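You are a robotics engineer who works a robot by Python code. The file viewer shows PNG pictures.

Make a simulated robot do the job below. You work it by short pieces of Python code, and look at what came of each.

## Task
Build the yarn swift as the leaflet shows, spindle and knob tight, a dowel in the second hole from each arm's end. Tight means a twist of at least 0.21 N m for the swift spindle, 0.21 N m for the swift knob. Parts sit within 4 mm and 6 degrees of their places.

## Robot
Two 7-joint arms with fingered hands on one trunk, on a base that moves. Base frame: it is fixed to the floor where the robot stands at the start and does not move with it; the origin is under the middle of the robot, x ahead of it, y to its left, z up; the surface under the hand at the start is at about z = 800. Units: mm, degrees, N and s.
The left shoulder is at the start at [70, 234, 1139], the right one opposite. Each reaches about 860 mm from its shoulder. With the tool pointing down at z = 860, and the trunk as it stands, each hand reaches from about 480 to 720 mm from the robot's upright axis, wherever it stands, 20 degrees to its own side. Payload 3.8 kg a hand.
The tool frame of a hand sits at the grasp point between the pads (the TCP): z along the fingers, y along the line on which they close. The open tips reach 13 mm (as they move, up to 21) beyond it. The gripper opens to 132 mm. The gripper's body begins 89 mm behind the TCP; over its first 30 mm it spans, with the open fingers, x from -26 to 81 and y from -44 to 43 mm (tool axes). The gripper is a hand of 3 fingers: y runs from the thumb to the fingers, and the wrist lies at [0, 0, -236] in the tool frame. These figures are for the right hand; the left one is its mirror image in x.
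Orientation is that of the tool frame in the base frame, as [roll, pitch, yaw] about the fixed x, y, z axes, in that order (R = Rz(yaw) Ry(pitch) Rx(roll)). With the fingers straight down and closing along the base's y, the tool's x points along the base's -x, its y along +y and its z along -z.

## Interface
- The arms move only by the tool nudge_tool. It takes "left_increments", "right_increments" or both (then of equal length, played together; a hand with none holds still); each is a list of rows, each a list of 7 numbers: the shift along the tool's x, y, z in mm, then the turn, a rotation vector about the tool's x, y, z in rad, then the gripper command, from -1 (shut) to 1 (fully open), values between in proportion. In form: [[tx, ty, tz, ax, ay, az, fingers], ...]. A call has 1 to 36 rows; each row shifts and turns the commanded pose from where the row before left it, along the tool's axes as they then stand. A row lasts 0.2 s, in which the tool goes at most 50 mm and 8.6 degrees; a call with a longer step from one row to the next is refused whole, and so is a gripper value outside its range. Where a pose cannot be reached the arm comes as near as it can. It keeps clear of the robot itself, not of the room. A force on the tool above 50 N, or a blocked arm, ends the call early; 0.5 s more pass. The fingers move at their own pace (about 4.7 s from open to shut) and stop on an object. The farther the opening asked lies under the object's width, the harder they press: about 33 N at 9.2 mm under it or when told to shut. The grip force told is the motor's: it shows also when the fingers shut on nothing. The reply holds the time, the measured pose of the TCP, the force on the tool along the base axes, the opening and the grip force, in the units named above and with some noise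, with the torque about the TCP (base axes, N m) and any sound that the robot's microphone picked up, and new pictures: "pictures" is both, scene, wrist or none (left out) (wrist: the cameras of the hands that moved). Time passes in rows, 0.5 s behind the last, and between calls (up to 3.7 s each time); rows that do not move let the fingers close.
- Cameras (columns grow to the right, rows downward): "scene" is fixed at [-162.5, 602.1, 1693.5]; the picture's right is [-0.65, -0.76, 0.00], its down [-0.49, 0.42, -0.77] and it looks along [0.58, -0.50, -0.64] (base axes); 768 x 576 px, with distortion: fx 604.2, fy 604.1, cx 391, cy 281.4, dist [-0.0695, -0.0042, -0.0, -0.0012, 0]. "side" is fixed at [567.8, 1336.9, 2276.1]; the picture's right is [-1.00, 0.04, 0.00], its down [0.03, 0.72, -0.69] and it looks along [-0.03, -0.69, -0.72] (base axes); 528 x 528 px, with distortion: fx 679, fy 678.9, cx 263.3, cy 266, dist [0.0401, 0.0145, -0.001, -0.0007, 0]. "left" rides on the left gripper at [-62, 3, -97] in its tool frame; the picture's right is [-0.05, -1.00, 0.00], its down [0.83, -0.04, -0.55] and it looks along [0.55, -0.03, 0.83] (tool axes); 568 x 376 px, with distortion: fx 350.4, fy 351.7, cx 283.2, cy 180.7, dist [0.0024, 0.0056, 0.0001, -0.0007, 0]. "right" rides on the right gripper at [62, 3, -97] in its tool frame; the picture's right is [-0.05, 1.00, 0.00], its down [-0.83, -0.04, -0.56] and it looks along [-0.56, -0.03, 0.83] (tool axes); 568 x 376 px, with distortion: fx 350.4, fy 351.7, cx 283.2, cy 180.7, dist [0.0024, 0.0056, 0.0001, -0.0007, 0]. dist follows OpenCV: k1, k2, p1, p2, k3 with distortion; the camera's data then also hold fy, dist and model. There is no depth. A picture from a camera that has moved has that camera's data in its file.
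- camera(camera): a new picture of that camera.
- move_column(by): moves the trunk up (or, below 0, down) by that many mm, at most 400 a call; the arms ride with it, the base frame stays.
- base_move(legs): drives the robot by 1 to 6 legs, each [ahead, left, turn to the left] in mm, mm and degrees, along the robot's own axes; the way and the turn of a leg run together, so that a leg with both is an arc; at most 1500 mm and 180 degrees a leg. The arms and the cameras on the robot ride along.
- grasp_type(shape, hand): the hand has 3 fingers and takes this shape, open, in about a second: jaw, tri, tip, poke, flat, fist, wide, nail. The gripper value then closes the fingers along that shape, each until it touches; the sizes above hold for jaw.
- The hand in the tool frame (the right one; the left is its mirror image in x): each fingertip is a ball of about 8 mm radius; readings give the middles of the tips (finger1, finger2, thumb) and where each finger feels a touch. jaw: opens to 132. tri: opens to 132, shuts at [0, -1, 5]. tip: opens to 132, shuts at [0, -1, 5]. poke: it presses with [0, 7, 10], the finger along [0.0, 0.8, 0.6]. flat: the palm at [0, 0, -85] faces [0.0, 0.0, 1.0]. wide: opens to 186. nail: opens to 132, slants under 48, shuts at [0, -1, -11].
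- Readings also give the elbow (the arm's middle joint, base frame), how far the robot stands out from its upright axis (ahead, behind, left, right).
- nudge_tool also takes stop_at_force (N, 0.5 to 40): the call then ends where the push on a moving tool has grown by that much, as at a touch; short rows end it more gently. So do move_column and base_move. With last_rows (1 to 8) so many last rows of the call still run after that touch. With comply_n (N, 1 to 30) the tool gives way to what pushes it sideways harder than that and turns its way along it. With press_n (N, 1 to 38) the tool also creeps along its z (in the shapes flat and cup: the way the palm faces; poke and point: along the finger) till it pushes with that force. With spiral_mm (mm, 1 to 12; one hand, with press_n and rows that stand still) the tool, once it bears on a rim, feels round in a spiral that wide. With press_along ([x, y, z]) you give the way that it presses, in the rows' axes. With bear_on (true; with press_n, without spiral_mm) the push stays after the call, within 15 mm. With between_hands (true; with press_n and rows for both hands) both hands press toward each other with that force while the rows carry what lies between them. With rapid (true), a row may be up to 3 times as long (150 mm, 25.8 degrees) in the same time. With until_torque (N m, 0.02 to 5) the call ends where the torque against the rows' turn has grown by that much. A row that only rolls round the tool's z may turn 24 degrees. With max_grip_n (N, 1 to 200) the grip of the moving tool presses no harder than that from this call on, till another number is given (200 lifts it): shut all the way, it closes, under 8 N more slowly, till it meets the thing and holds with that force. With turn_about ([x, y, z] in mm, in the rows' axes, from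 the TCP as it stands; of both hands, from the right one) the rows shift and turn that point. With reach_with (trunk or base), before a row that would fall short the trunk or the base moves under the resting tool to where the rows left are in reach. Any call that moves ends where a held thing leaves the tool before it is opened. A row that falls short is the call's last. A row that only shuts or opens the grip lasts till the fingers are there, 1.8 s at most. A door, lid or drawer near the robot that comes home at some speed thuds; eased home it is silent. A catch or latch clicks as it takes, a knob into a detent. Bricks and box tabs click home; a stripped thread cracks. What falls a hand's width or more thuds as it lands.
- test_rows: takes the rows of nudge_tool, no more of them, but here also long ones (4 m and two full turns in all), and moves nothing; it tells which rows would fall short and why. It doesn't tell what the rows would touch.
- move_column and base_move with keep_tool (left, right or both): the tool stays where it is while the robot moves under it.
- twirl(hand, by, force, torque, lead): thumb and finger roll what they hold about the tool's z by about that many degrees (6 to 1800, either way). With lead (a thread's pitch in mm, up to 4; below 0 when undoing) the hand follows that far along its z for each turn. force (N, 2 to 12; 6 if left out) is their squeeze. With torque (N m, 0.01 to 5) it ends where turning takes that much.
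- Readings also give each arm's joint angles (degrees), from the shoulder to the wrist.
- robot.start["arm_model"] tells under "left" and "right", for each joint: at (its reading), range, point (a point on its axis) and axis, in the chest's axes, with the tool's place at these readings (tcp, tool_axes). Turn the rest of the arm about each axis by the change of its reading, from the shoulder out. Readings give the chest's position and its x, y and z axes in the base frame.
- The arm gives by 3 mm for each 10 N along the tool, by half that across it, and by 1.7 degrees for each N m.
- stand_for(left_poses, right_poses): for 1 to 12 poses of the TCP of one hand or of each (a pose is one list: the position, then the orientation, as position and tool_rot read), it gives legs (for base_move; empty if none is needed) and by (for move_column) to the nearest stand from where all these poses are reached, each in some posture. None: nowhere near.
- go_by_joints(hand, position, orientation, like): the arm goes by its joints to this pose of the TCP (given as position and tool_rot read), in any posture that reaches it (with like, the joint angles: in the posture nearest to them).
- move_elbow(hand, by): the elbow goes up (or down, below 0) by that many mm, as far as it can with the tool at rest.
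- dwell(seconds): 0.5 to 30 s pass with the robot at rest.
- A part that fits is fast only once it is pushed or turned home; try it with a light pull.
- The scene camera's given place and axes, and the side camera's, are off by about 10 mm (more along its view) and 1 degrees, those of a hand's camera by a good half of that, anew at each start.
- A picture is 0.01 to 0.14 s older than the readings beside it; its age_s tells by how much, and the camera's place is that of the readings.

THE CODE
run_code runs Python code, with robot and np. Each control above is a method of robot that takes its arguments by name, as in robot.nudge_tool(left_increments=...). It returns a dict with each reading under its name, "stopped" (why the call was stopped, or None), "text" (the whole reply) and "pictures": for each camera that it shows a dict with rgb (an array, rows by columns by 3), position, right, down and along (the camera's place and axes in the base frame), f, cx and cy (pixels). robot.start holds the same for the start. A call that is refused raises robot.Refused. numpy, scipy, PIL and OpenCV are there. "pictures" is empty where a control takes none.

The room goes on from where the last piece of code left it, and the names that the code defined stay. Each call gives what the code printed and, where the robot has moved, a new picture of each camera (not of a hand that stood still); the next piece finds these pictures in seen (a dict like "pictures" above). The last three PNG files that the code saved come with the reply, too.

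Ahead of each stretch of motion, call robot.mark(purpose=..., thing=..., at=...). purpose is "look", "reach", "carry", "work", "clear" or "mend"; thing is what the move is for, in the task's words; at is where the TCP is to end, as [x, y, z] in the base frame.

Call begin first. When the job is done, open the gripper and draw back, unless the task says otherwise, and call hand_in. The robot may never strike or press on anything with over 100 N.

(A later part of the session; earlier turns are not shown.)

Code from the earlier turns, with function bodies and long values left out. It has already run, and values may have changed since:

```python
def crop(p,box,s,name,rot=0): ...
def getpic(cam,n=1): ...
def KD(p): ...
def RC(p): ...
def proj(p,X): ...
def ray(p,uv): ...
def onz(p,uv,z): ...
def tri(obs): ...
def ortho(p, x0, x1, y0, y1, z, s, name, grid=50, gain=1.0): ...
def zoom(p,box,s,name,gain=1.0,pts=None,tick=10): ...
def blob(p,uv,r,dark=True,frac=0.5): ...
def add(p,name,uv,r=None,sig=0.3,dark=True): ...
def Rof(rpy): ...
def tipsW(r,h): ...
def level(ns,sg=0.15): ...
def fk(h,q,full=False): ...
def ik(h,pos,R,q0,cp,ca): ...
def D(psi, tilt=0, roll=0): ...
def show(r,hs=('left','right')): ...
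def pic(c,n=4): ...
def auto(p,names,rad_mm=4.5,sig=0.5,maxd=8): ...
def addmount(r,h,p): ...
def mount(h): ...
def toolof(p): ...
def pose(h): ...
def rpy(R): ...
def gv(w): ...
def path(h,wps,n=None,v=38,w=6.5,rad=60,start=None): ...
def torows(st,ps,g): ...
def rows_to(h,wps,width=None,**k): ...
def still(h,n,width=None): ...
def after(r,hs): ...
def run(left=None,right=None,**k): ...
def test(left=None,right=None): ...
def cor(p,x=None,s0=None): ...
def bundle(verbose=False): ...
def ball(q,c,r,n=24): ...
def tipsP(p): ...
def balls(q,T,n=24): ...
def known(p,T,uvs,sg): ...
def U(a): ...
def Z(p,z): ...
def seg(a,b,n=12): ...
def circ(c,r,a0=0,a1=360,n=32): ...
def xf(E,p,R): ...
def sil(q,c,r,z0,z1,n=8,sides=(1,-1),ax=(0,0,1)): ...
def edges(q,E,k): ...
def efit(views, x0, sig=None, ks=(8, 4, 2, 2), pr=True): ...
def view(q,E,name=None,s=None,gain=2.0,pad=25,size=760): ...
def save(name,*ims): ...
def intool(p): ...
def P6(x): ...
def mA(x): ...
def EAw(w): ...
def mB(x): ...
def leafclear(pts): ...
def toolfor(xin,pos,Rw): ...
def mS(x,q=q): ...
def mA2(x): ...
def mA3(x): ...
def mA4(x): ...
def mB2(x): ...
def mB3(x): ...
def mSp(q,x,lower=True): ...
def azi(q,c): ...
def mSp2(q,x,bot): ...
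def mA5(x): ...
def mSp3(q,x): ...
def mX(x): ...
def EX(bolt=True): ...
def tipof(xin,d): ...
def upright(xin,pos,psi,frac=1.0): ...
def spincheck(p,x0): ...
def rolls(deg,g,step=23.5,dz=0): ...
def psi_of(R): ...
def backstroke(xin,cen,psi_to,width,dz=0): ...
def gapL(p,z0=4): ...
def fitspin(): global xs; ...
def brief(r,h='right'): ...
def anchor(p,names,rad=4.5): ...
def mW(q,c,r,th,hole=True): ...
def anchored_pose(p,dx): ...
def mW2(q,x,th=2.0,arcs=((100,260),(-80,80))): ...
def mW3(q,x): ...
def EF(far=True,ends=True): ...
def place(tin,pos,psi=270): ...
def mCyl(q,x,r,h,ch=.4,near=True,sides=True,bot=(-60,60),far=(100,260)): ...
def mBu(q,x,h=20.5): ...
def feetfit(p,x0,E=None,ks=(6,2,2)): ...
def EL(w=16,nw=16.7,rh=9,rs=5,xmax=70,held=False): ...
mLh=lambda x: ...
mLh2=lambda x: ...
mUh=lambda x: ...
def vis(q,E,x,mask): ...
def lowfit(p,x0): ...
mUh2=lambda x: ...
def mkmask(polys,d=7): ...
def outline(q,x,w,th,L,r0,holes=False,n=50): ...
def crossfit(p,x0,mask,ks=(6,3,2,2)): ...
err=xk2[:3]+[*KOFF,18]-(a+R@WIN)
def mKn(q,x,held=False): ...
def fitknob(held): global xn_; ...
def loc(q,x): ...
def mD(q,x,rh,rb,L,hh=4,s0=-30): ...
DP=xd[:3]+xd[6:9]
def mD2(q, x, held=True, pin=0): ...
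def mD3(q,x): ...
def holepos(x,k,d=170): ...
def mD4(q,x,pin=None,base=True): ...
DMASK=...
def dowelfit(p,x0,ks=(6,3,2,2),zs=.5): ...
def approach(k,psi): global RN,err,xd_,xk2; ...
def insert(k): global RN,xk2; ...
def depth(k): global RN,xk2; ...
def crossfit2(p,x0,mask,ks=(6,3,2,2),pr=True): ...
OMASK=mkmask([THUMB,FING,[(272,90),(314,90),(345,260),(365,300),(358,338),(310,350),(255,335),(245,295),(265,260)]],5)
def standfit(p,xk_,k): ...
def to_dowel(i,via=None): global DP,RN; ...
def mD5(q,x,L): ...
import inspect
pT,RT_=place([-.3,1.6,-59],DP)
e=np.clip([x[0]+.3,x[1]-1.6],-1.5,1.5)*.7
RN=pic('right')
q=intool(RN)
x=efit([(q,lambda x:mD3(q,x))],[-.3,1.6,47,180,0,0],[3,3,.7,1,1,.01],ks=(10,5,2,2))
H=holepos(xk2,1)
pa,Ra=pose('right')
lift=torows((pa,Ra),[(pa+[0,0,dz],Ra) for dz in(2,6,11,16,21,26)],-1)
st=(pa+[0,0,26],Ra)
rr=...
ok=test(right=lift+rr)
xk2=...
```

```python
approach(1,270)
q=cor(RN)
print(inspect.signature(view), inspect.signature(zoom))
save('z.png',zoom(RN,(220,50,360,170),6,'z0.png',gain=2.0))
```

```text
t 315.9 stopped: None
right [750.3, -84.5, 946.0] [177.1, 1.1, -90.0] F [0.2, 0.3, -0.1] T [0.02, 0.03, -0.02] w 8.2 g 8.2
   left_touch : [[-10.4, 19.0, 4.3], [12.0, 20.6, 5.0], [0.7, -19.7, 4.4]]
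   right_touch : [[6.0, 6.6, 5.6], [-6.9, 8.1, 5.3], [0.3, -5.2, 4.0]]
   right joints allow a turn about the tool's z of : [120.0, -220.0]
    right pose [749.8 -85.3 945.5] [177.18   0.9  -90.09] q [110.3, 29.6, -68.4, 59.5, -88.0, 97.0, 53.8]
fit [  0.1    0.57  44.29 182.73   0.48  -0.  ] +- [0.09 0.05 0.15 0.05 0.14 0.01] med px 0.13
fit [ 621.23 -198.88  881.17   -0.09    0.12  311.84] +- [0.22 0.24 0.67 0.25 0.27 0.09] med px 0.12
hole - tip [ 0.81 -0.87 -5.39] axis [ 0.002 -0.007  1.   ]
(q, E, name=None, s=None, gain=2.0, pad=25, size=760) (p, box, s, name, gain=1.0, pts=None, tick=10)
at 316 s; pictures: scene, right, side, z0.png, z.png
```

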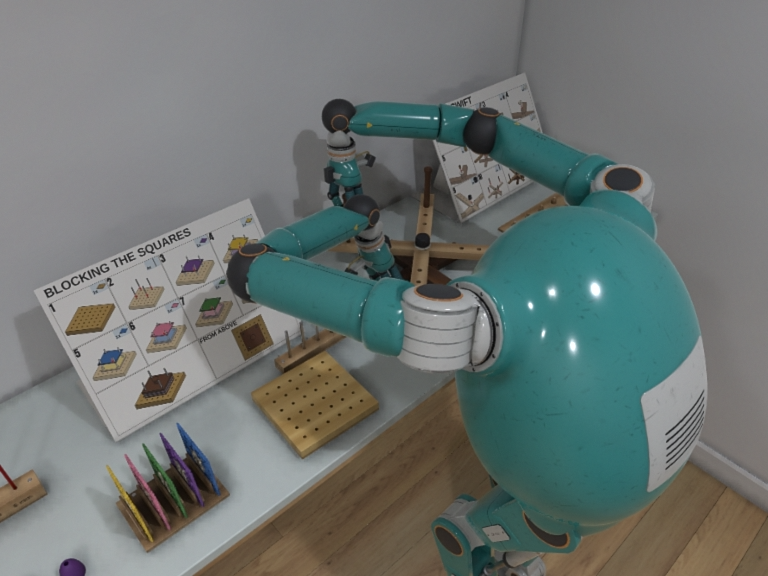

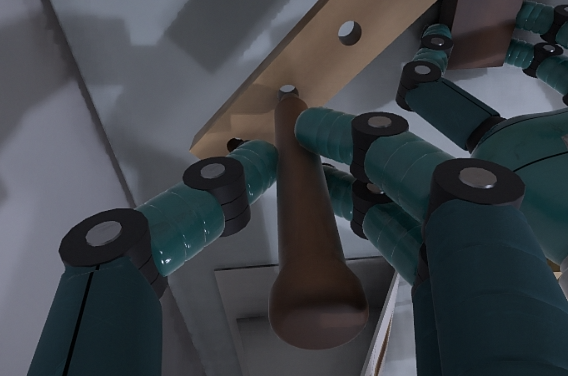

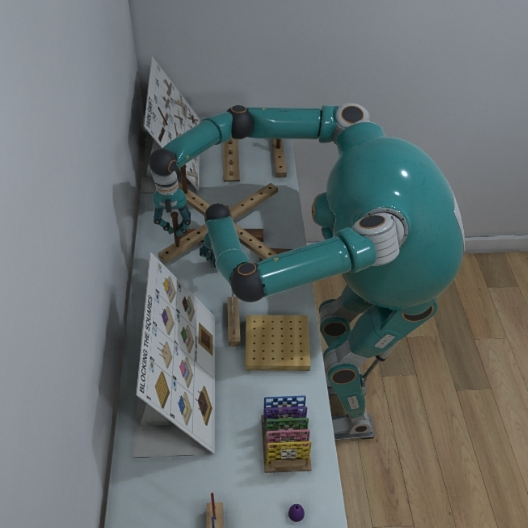

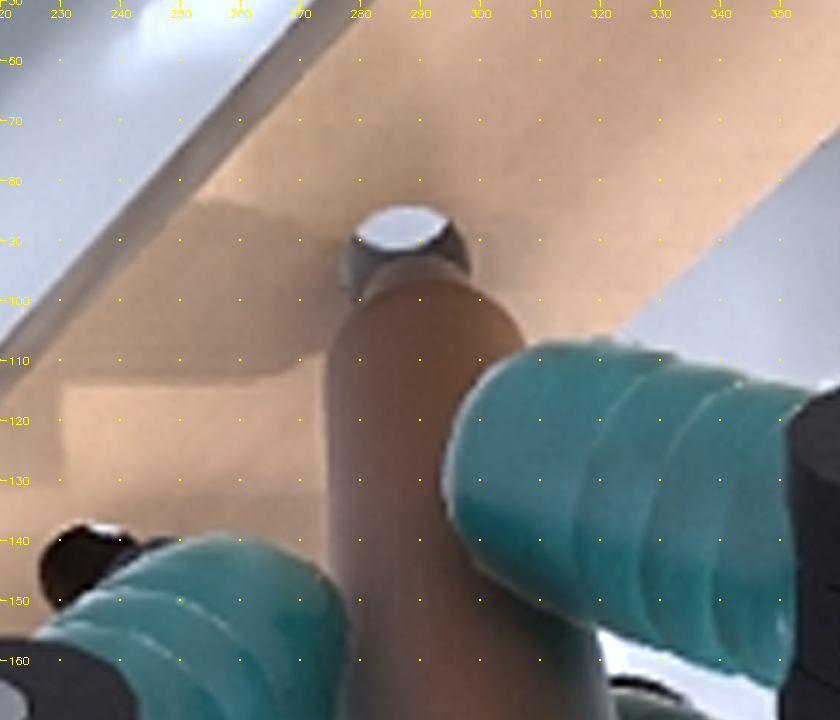

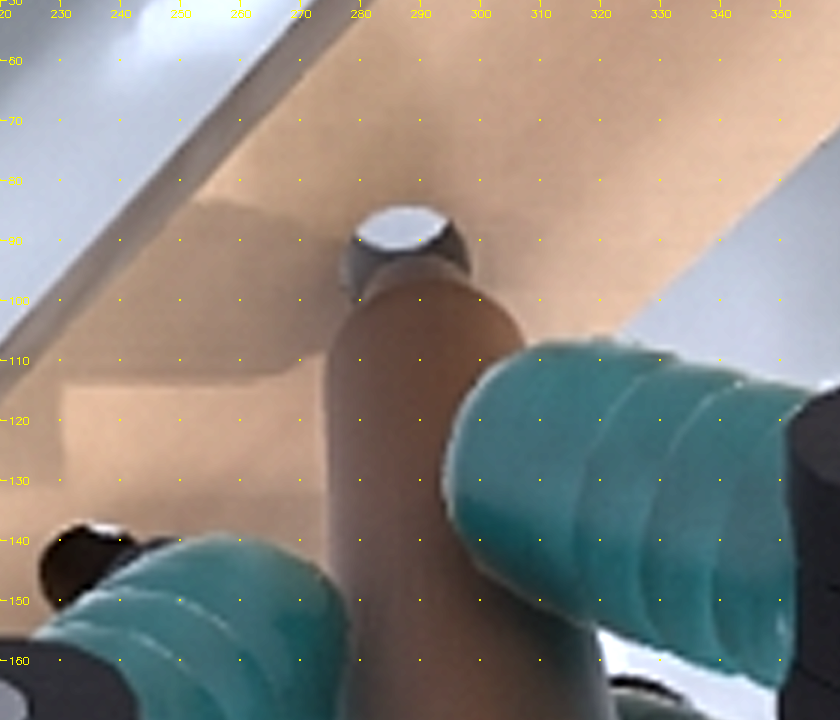

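```python
r=insert(1)
x2,E=crossfit2(RN,xk2,DMASK); print(x2.round(2), holepos(x2,1))
zoom(RN,(220,50,360,170),6,'z0.png',gain=2.0);
```

```text
t 318.2 stopped: None
right [751.3, -85.9, 923.1] [177.1, 1.1, -90.0] F [0.7, 0.2, 0.7] T [-0.02, 0.02, -0.02] w 8.2 g 7.7
   left_touch : [[-11.3, 19.8, 4.6], [12.5, 20.2, 5.2], [0.0, -20.1, 3.9]]
   right_touch : [[5.9, 6.3, 5.0], [-7.1, 7.6, 4.9], [-0.1, -4.9, 3.8]]
   right joints allow a turn about the tool's z of : [120.0, -220.0]
    right pose [750.7 -85.8 924. ] [177.06   0.91 -89.92] q [108.4, 29.3, -69.2, 59.6, -89.0, 95.1, 53.6]
fit [  0.7    0.76  44.1  182.48   1.35   0.  ] +- [0.09 0.08 0.16 0.06 0.17 0.01] med px 0.14
fit [ 620.77 -198.12  879.83   -0.36    0.16  311.74] +- [0.22 0.23 0.62 0.25 0.27 0.09] med px 0.12
shoulder - hole [ 0.1  -0.85  1.25] axis [0.008 0.008 1.   ]
fit [ 621.07 -198.37  880.96   -0.8     1.31  311.77] +- [0.26 0.27 1.09 0.51 0.44 0.14] med px 0.12
[ 621.07 -198.37  880.96   -0.8     1.31  311.77] [747.81787819 -85.10546322 878.56994937]
at 318 s; pictures: scene, right, side, z0.png
```

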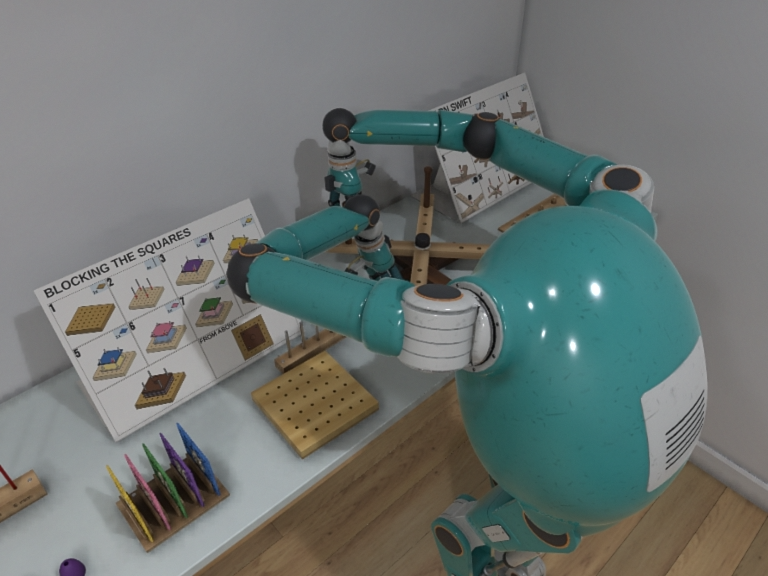

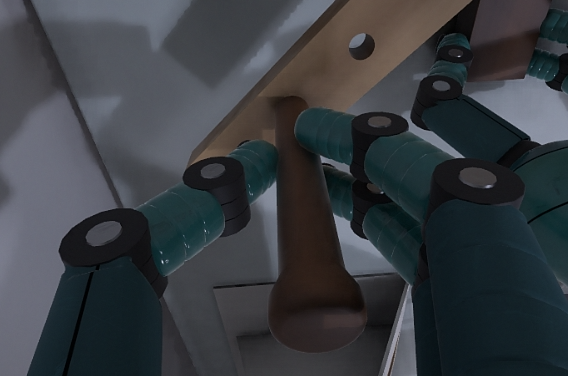

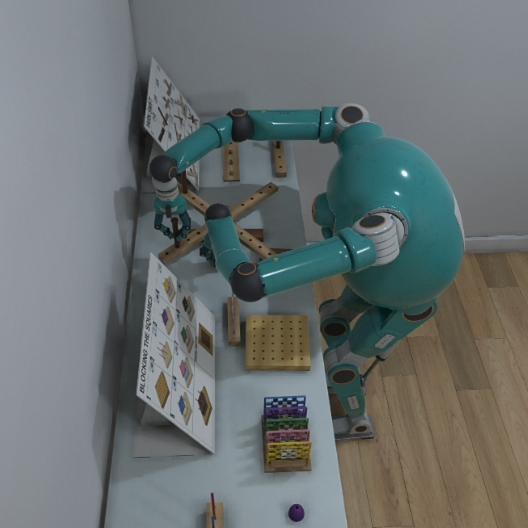

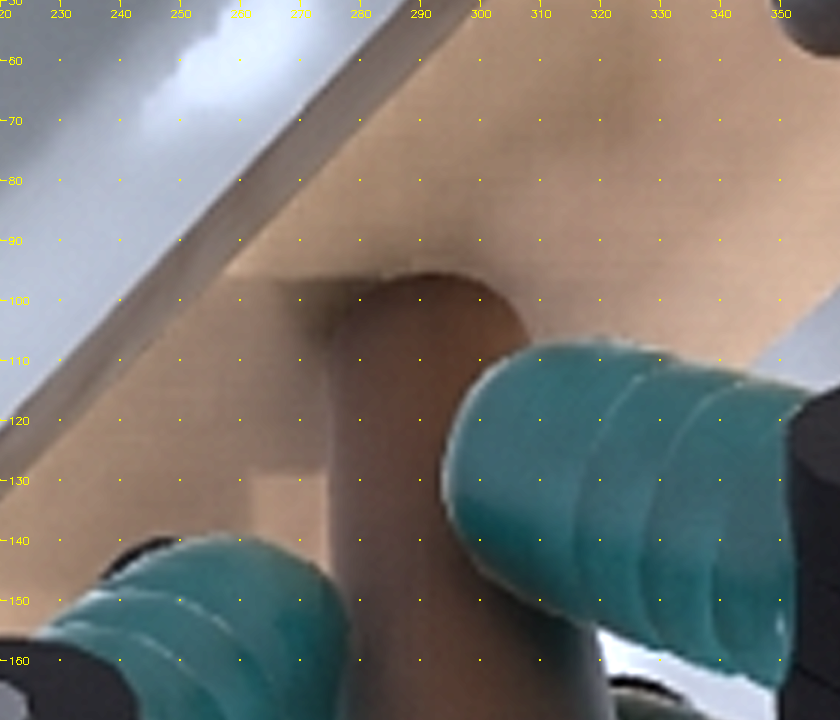

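```python
pa,Ra=pose('right')
robot.mark(purpose='clear',thing='second dowel',at=[float(pa[0]),float(pa[1]),1045.])
r=run(right=still('right',1,34))
p=pic('right'); xk2,E=crossfit2(p,xk2,OMASK,ks=(10,5,3,2,2)); E2=standfit(p,xk2,1)
save('z.png',view(cor(p),E2,gain=2.0))
```

```text
t 319.4 stopped: None
right [751.1, -85.9, 922.6] [177.1, 1.1, -90.0] F [1.0, 0.8, -0.1] T [0.01, -0.02, 0.02] w 34.3 g 0.0
   left_mean force : [0.0, -0.04, 0.51]
   left_touch : [[-9.9, 20.0, 4.4], [11.8, 19.3, 5.4], [0.1, -19.7, 4.3]]
   right_mean force : [0.14, 0.07, 0.43]
   right joints allow a turn about the tool's z of : [120.0, -220.0]
    right pose [750.6 -85.8 923.6] [177.03   0.91 -89.92] q [108.4, 29.3, -69.2, 59.6, -89.0, 95.0, 53.6]
fit [ 620.79 -198.47  881.95   -0.35    0.84  311.66] +- [0.28 0.3  0.95 0.37 0.47 0.14] med px 0.12
gap, side [-0.09  0.29] tilt [-3.49  0.15]
at 319 s; pictures: scene, right, side, z.png
```

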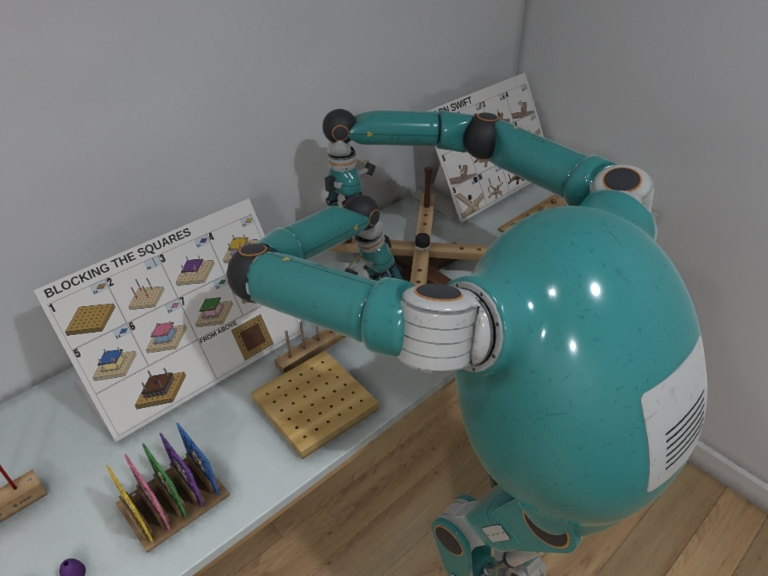

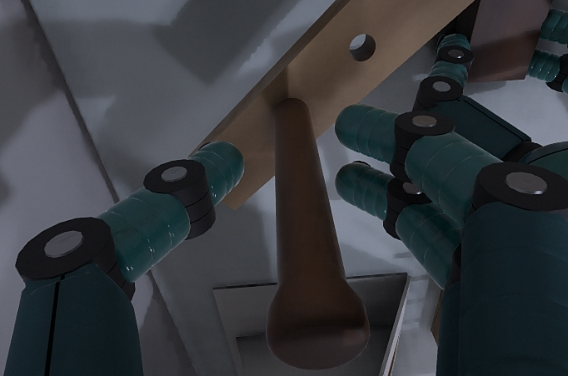

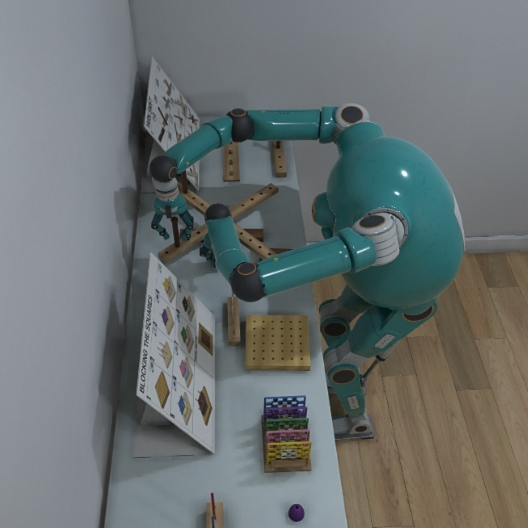

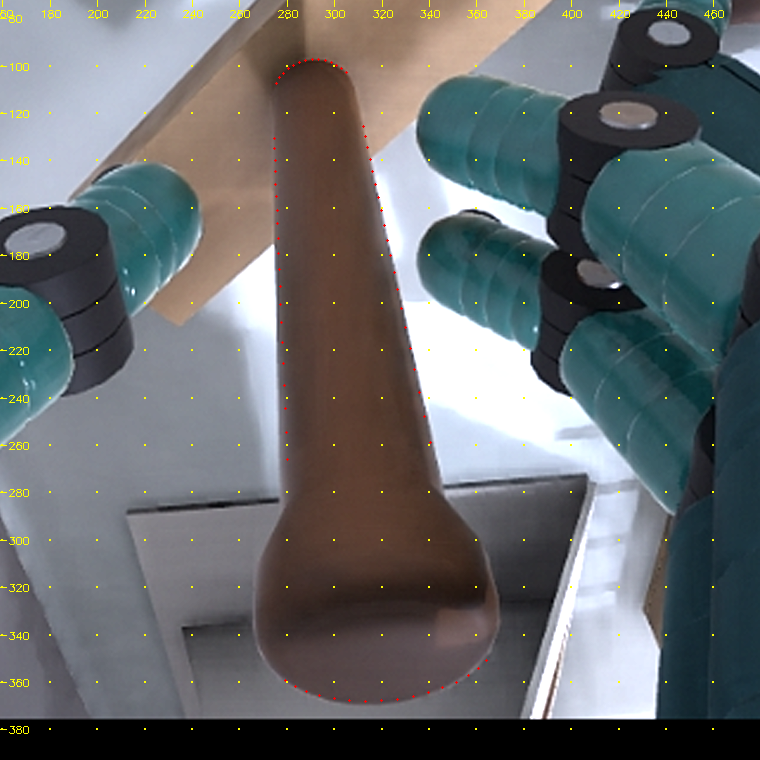

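```python
im=to_dowel(2,via=[([715,-150,1045],None)])
save('z.png',im); print(DP)
```

```text
every row is in reach
right fingertips at the last pose, as now bent (base frame): [[396.0, -644.0, 866.0], [396.0, -620.0, 866.0], [447.0, -632.0, 867.0]]
t 325.3 stopped: None
right [420.8, -632.8, 968.6] [-179.9, -0.2, -90.0] F [-1.2, -1.0, -0.5] T [-0.02, -0.02, -0.02] w 35.9 g 0.0
   left_touch : [[-10.7, 19.9, 4.2], [12.4, 19.2, 4.9], [-0.1, -19.8, 4.8]]
   right joints allow a turn about the tool's z of : [190.0, -170.0]
    right pose [ 420.3 -632.1  969.5] [-179.98   -0.18  -89.96] q [92.6, 139.5, -85.0, 115.6, -69.5, 77.9, -4.2]
fit [ 418.6  -633.86  931.29] +- [0.04 0.16 0.39] med px 0.25
[ 418.60338505 -633.86385897  931.2945619 ]
at 325 s; pictures: scene, right, side, z.png
```

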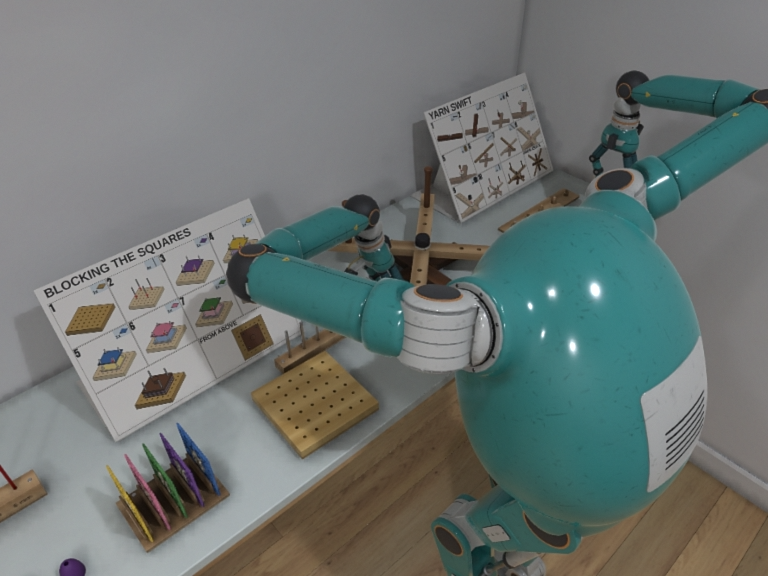

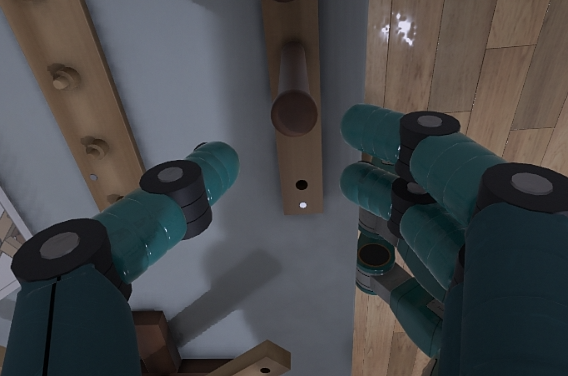

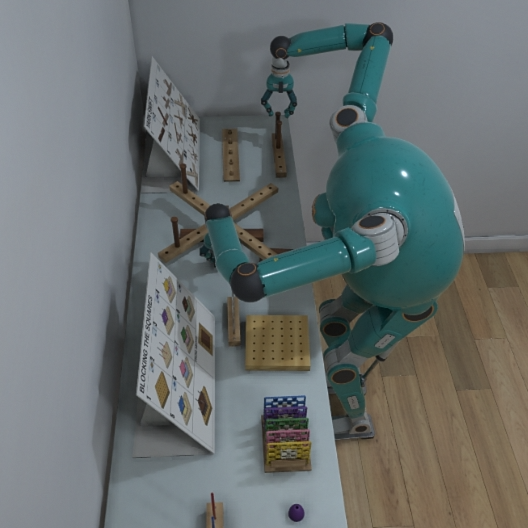

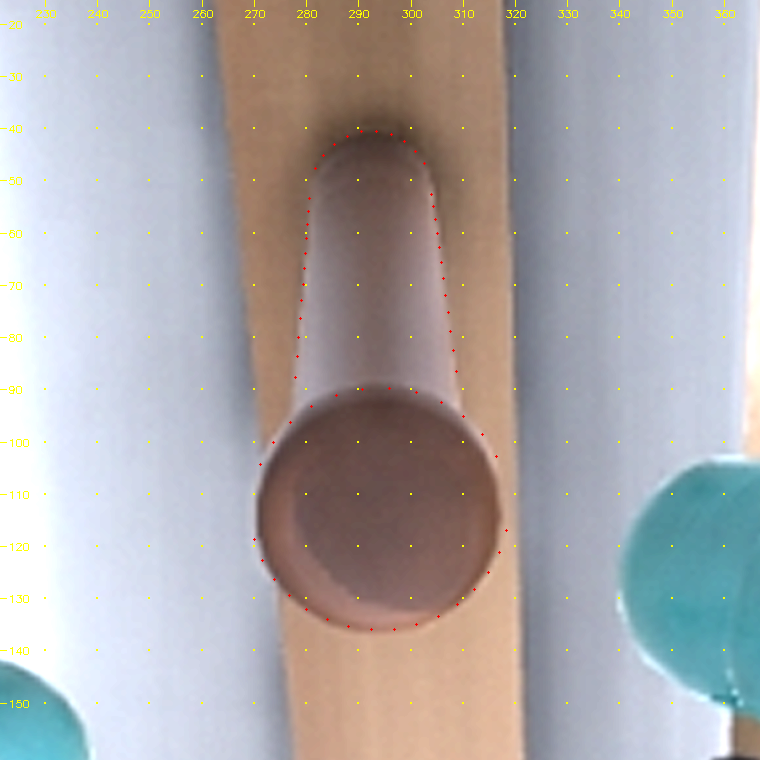

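```python
def grab():
    global RN
    pT,RT_=place([-1.3,1.5,-59],Z(DP,930.3)); print(pT)
    r=run(right=rows_to('right',[(pT+[0,0,78],RT_),(pT,None)],n=6,rad=6))
    RN=pic('right'); q=intool(RN); x=efit([(q,lambda x:mD3(q,x))],[-.3,1.6,47,180,0,0],[3,3,.7,.3,.2,.01],ks=(10,5,2,2))
    if abs(x[0])>4 or abs(x[1]-1.6)>3 or r['stopped']: return False
    e=np.clip([x[0]+.3,x[1]-1.6],-1.5,1.5)*.7
    r=run(right=[[*e,0,0,0,0,gv(26)]]+still('right',3,0),max_grip_n=8)
    RN=pic('right'); q=intool(RN); x=efit([(q,lambda x:mD3(q,x))],[-.3,1.6,47,180,0,0],[3,3,.7,1,1,.01],ks=(10,5,2,2))
    return True
print(grab())
```

```text
[ 420.10338505 -635.16385897  871.3       ]
t 326.9 stopped: None
right [421.6, -635.1, 869.9] [-179.9, -0.2, -90.0] F [-0.1, 0.8, 0.3] T [0.02, -0.01, 0.02] w 35.9 g 0.0
   left_touch : [[-10.5, 20.1, 4.9], [12.1, 19.7, 5.6], [0.3, -19.8, 3.5]]
   right joints allow a turn about the tool's z of : [180.0, -170.0]
    right pose [ 421.  -635.8  869.7] [-179.92   -0.25  -90.06] q [88.7, 133.3, -99.2, 116.7, -76.2, 59.7, -2.1]
fit [ -5.44   1.11  46.83 179.97  -0.11   0.  ] +- [0.37 0.09 0.2  0.08 0.19 0.01] med px 0.5
False
at 327 s; pictures: scene, right, side
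```

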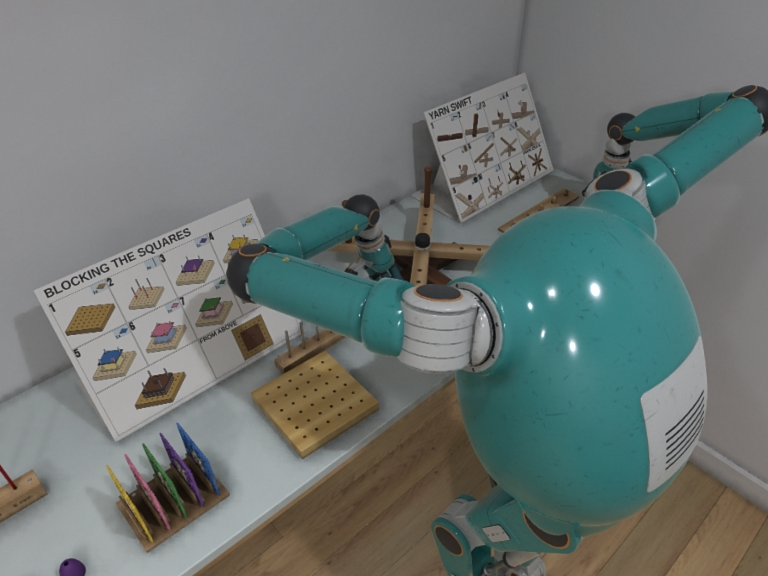

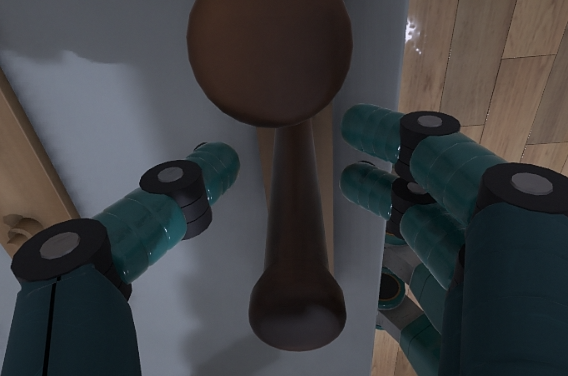

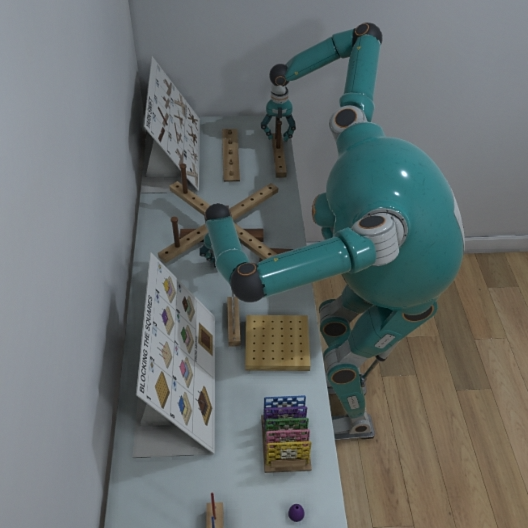

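```python
r=run(right=[[-2.6,-.3,-.8,0,0,0,gv(26)]]+still('right',3,0),max_grip_n=8)
RN=pic('right'); q=intool(RN); x=efit([(q,lambda x:mD3(q,x))],[-.3,1.6,47,180,0,0],[3,3,.7,1,1,.01],ks=(10,5,2,2))
H=holepos(xk2,2)
pa,Ra=pose('right')
lift=torows((pa,Ra),[(pa+[0,0,dz],Ra) for dz in(2,6,11,16,21,26)],-1)
st=(pa+[0,0,26],Ra)
rr=rows_to('right',[(pa+[3,15,70],None),([450,-520,980],D(270)),([497,-200,980],None),([H[0]+.5,H[1],975],None)],rad=40,start=st)
print(H,len(lift+rr),test(right=lift+rr+[[0,0,52,0,0,0,-1]]))
print([k for k in r.keys()]); print(r.get('left_elbow'), r.get('right_elbow'))
```

```text
t 329.1 stopped: None
right [420.5, -632.9, 870.7] [-179.9, -0.2, -90.0] F [-0.7, 0.2, -0.1] T [-0.01, -0.01, 0.0] w 7.5 g 7.8
   left_mean force : [-0.15, 0.41, 0.25]
   left_touch : [[-11.0, 19.8, 3.9], [11.7, 19.5, 5.0], [0.1, -20.2, 4.1]]
   right_mean force : [0.4, -0.08, 0.3]
   right_touch : [[6.9, 8.6, 4.7], [-5.0, 4.6, 4.2], [1.9, -4.1, 2.8]]
   right joints allow a turn about the tool's z of : [180.0, -170.0]
    right pose [ 420.6 -633.1  871.9] [-179.98   -0.17  -89.99] q [88.6, 133.5, -98.9, 117.4, -76.4, 59.8, -1.5]
fit [  1.55   0.9   45.43 181.63  -1.15  -0.  ] +- [0.67 0.09 0.23 0.08 0.58 0.01] med px 0.26
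every row is in reach
right fingertips at the last pose, as now bent (base frame): [[497.0, -83.0, 920.0], [504.0, -59.0, 921.0], [522.0, -71.0, 922.0]]
[507.80435699 -71.47283888 884.439494  ] 28 True
['stopped', 'text', 't', 'left_position', 'left_tool_rot', 'left_wrist_force', 'left_mean force', 'left_torque', 'left_width', 'left_grip_force', 'left_shape', 'left_fingertips', 'left_touch', 'left_joint angles', 'left_elbow', 'right_position', 'right_tool_rot', 'right_wrist_force', 'right_mean force', 'right_torque', 'right_width', 'right_grip_force', 'right_shape', 'right_fingertips', 'right_touch', 'right_joint angles', 'right_elbow', "right joints allow a turn about the tool's z of", 'trunk travel left (down, up)', 'robot x, y, heading', 'stands out', 'chest position', 'chest axes', 'pictures']
[546.7, 261.3, 1089.7] [160.5, -595.5, 1249.0]
at 329 s; pictures: scene, right, side
```

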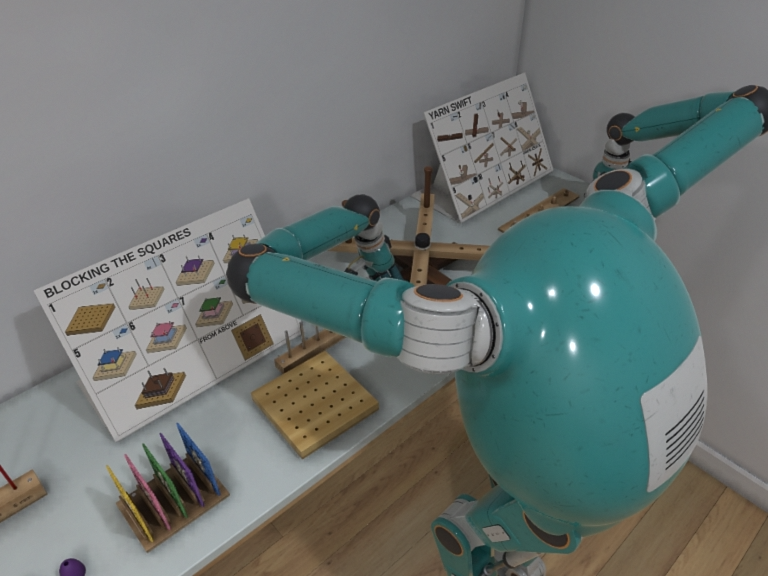

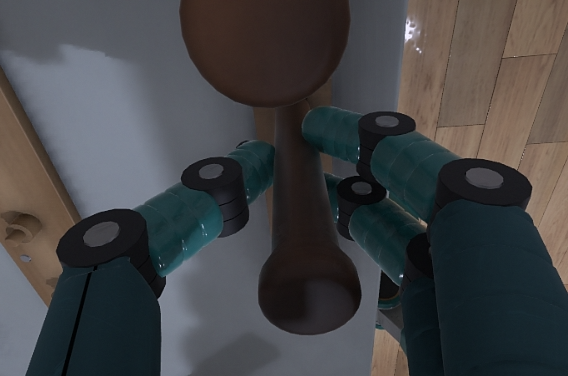

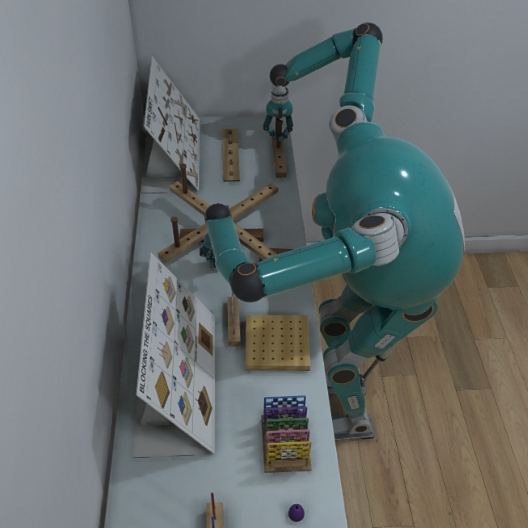

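```python
xk2=np.array([620.9,-198.6,881.6,0,0,311.7]); H=holepos(xk2,2)
pa,Ra=pose('right')
lift=torows((pa,Ra),[(pa+[0,0,dz],Ra) for dz in(2,6,11,16,21,26)],-1)
st=(pa+[0,0,26],Ra)
rr=rows_to('right',[(pa+[3,15,70],None),([450,-520,980],D(268)),([H[0]-1,H[1],975],D(240))],rad=40,start=st)
ok=test(right=lift+rr+[[0,0,52,0,0,0,-1]]); print(H,len(lift+rr),ok, D(240).round(2))
if ok:
    robot.mark(purpose='carry',thing='third dowel',at=[float(H[0]),float(H[1]),926.])
    r=run(right=lift+rr)
    p=pic('right'); xd_=dowelfit(p,[1.5,.8,45,182,-1,0]); xk2,E=crossfit(p,xk2,DMASK,ks=(8,4,2,2)); print(xk2)
```

```text
every row is in reach
right fingertips at the last pose, as now bent (base frame): [[492.0, -75.0, 920.0], [510.0, -58.0, 921.0], [519.0, -77.0, 922.0]]
[507.81083971 -71.67150901 881.6       ] 28 True [[-0.5  -0.87 -0.  ]
 [-0.87  0.5   0.  ]
 [ 0.    0.   -1.  ]]
t 335.0 stopped: None
right [507.9, -70.3, 978.2] [179.8, 0.3, -120.0] F [0.4, -0.8, -0.2] T [0.01, 0.01, -0.05] w 7.6 g 4.9
   left_touch : [[-10.4, 20.2, 4.0], [11.9, 19.8, 4.9], [-0.5, -20.3, 4.7]]
   right_touch : [[6.9, 9.2, 5.0], [-4.2, 4.5, 3.9], [1.4, -4.2, 4.7]]
   right joints allow a turn about the tool's z of : [40.0, -300.0]
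    right pose [508.5 -70.5 978.6] [ 179.87    0.13 -120.08] q [117.0, 42.6, -70.5, 119.5, -76.5, 90.1, 133.3]
fit [  1.39   1.23  45.11 181.03  -1.35  -0.  ] +- [0.08 0.05 0.16 0.04 0.12 0.01] med px 0.13
fit [ 621.45 -196.93  883.     -0.59   -0.1   311.88] +- [0.06 0.04 0.13 0.04 0.07 0.02] med px 0.13
[ 621.45011173 -196.92877583  882.99717951   -0.58919969   -0.09618329  311.87927441]
at 335 s; pictures: scene, right, side
```

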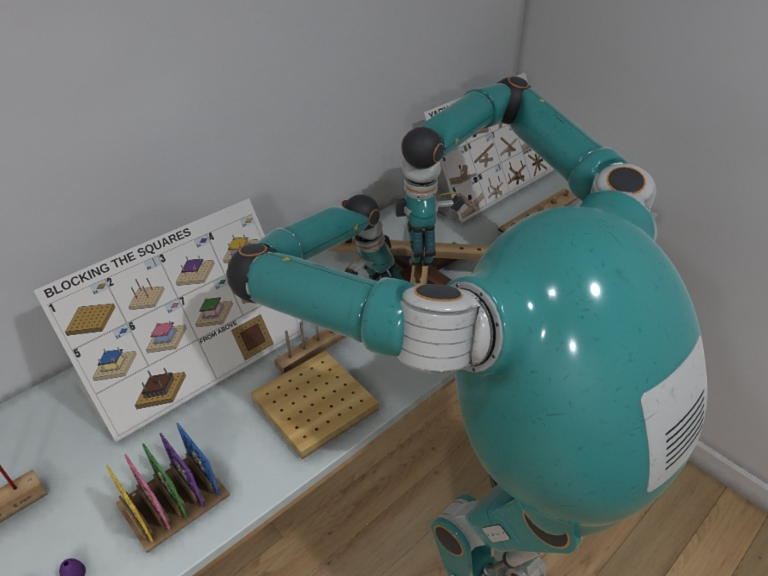

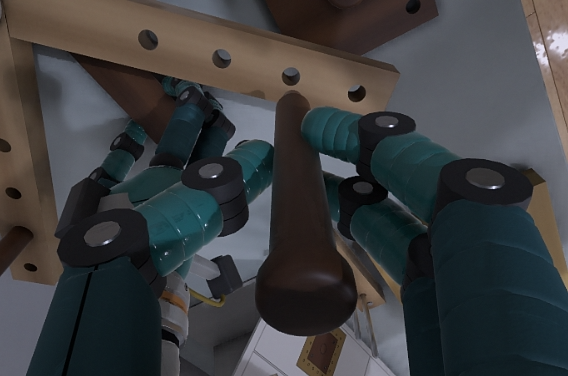

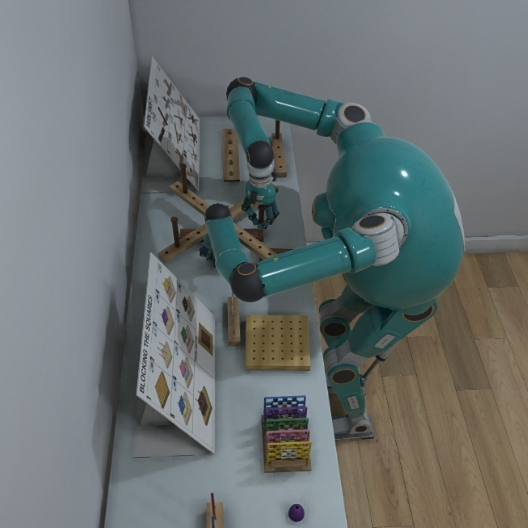

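```python
approach(2,240)
zoom(RN,(220,50,360,170),5,'z0.png',gain=2.0)
if np.hypot(*err[:2])<2.2:
    r=insert(2)
    x2,E=crossfit2(RN,xk2,DMASK); print(x2.round(2), holepos(x2,2))
    zoom(RN,(220,50,360,170),5,'z1.png',gain=2.0)
```

```text
t 336.2 stopped: None
right [510.7, -70.1, 946.4] [179.1, -1.0, -120.0] F [0.3, -0.1, 1.3] T [0.01, 0.01, 0.0] w 7.6 g 5.4
   left_touch : [[-10.9, 20.9, 4.6], [11.9, 19.6, 5.2], [0.0, -20.7, 4.7]]
   right_touch : [[7.3, 8.6, 5.5], [-4.5, 4.6, 4.1], [1.4, -4.5, 3.8]]
   right joints allow a turn about the tool's z of : [40.0, -130.0]
    right pose [511.9 -70.5 946.5] [ 179.04   -0.98 -120.06] q [113.9, 41.3, -73.1, 118.8, -79.7, 88.6, 132.5]
fit [  1.4    1.25  45.09 180.99  -1.27  -0.  ] +- [0.08 0.07 0.16 0.05 0.12 0.01] med px 0.14
fit [ 621.69 -197.71  881.35   -0.57    0.03  311.89] +- [0.08 0.05 0.15 0.05 0.07 0.02] med px 0.13
hole - tip [-0.96  0.16 -5.06] axis [-0.003 -0.004  1.   ]
t 338.4 stopped: stopped in row 8 (right hand): the force on the tool changed by as much as was asked; the commanded pose now lies on the row's line, as far along as the tool got
right [510.6, -70.2, 931.8] [179.1, -1.4, -120.0] F [0.3, 0.3, -0.3] T [0.03, -0.04, 0.0] w 8.0 g 7.1
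   left_touch : [[-11.4, 19.9, 3.7], [12.0, 19.9, 5.4], [0.0, -20.0, 3.5]]
   right_touch : [[7.0, 7.5, 4.0], [-6.3, 5.3, 5.1], [1.4, -5.4, 3.7]]
   right joints allow a turn about the tool's z of : [40.0, -130.0]
   stopped in row 8 (right hand) : the force on the tool changed by as much as was asked; the commanded pose now lies on the row's line, as far along as the tool got
    right pose [509.9 -69.9 933.8] [ 178.98   -1.42 -119.95] q [112.8, 40.5, -74.2, 118.9, -81.1, 88.0, 132.9]
fit [  2.29   1.57  43.46 181.26  -0.42  -0.  ] +- [0.14 0.08 0.18 0.06 0.18 0.01] med px 0.23
fit [ 620.26 -198.72  877.42   -0.23   -0.39  311.25] +- [0.17 0.08 0.33 0.1  0.14 0.04] med px 0.33
shoulder - hole [-2.04 -0.7  14.12] axis [0.005 0.017 1.   ]
fit [ 621.55 -197.21  882.84   -1.24   -3.47  312.51] +- [0.11 0.06 0.27 0.17 0.14 0.05] med px 0.13
[ 621.55 -197.21  882.84   -1.24   -3.47  312.51] [506.90005094 -72.11003915 872.5548088 ]
at 338 s; pictures: scene, right, side, z0.png, z1.png
```

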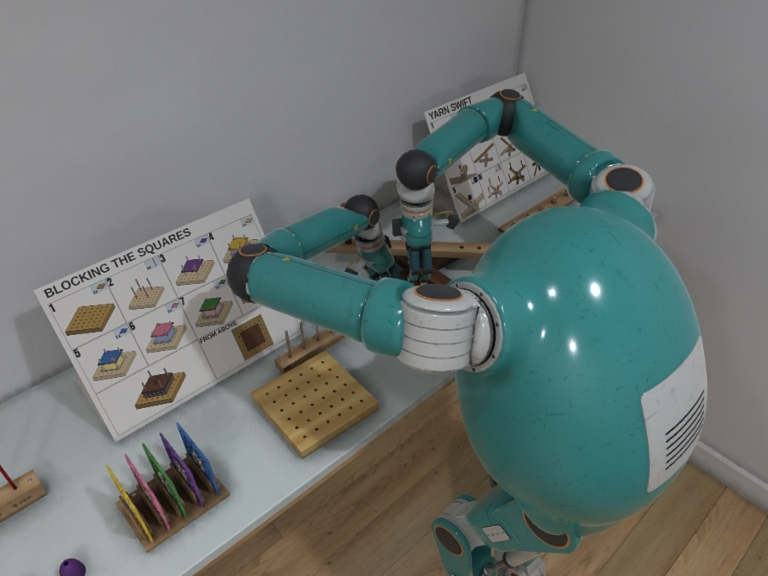

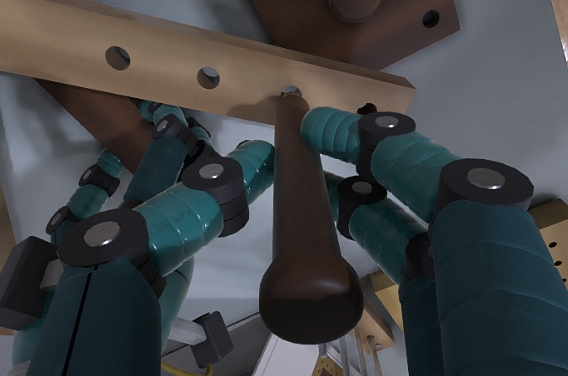

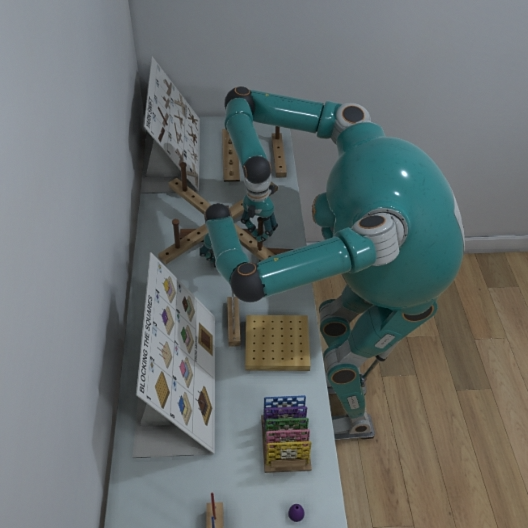

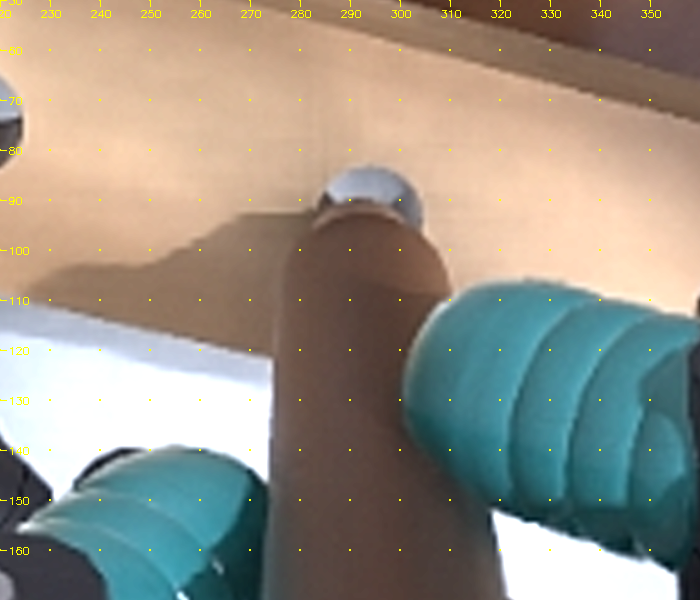

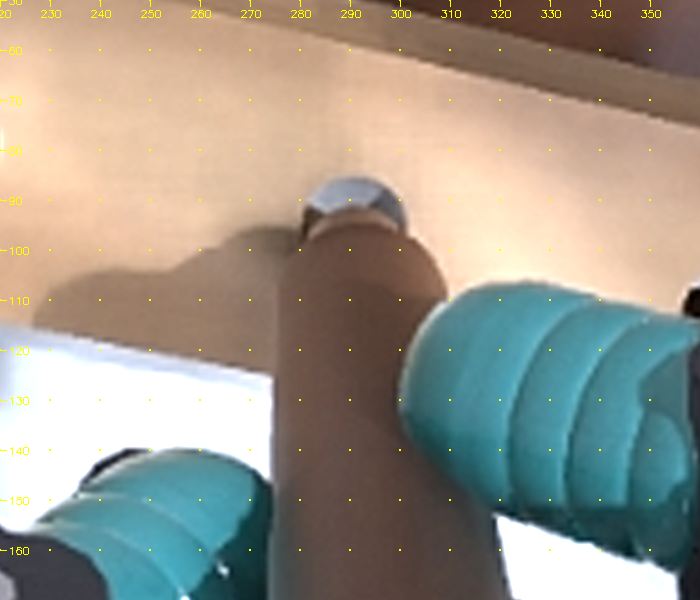

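```python
pa,Ra=pose('right')
robot.mark(purpose='mend',thing='third dowel',at=[float(pa[0]-1),float(pa[1]-1.7),925.])
sh=U(240)*1.8
r=run(right=torows((pa,Ra),[(pa+[0,0,2],Ra),(pa+[0,0,5],Ra),(pa+[0,0,8],Ra),(pa+[0,0,10.5]+sh*.3,Ra),(pa+[0,0,11]+sh,Ra)],-1))
RN=pic('right'); xd_=dowelfit(RN,[2.2,1.5,43.5,181.2,-.4,0],ks=(4,2,2)); xk2=np.array([621.5,-197.5,881.6,-.5,0,312.2]); xk2,E=crossfit2(RN,xk2,DMASK,ks=(10,5,3,2,2)); a,R=toolof(RN)
err=holepos(xk2,2)-(a+R@tipof(xd_,-15)[:3]); print('hole - tip',err.round(2),'in tool',(R.T@err).round(2),'axis',(R@Rof(xd_[3:6])[:,2]).round(3))
zoom(RN,(255,65,325,125),11,'z1.png',gain=2.0);
```

```text
t 339.7 stopped: None
right [510.0, -72.3, 943.3] [179.1, -1.4, -120.0] F [0.4, 0.1, -0.5] T [0.03, 0.0, -0.01] w 6.3 g 5.9
   left_touch : [[-10.6, 20.2, 4.0], [11.9, 19.6, 5.1], [-0.4, -19.6, 4.4]]
   right_touch : [[7.2, 8.8, 5.0], [-6.0, 5.5, 4.8], [1.3, -4.8, 4.0]]
   right joints allow a turn about the tool's z of : [40.0, -300.0]
    right pose [510.2 -70.9 942.7] [ 179.03   -1.33 -119.97] q [113.7, 41.2, -73.2, 119.1, -79.7, 88.8, 132.8]
fit [  2.79  -0.43  43.35 183.72   0.38   0.  ] +- [0.08 0.07 0.15 0.06 0.13 0.01] med px 0.14
fit [ 622.4  -197.3   881.18   -0.68   -0.36  312.53] +- [0.09 0.05 0.17 0.06 0.08 0.03] med px 0.13
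hole - tip [-0.98  2.73 -4.39] in tool [-1.98  2.14  4.38] axis [-0.027  0.05   0.998]
at 340 s; pictures: scene, right, side, z1.png
```

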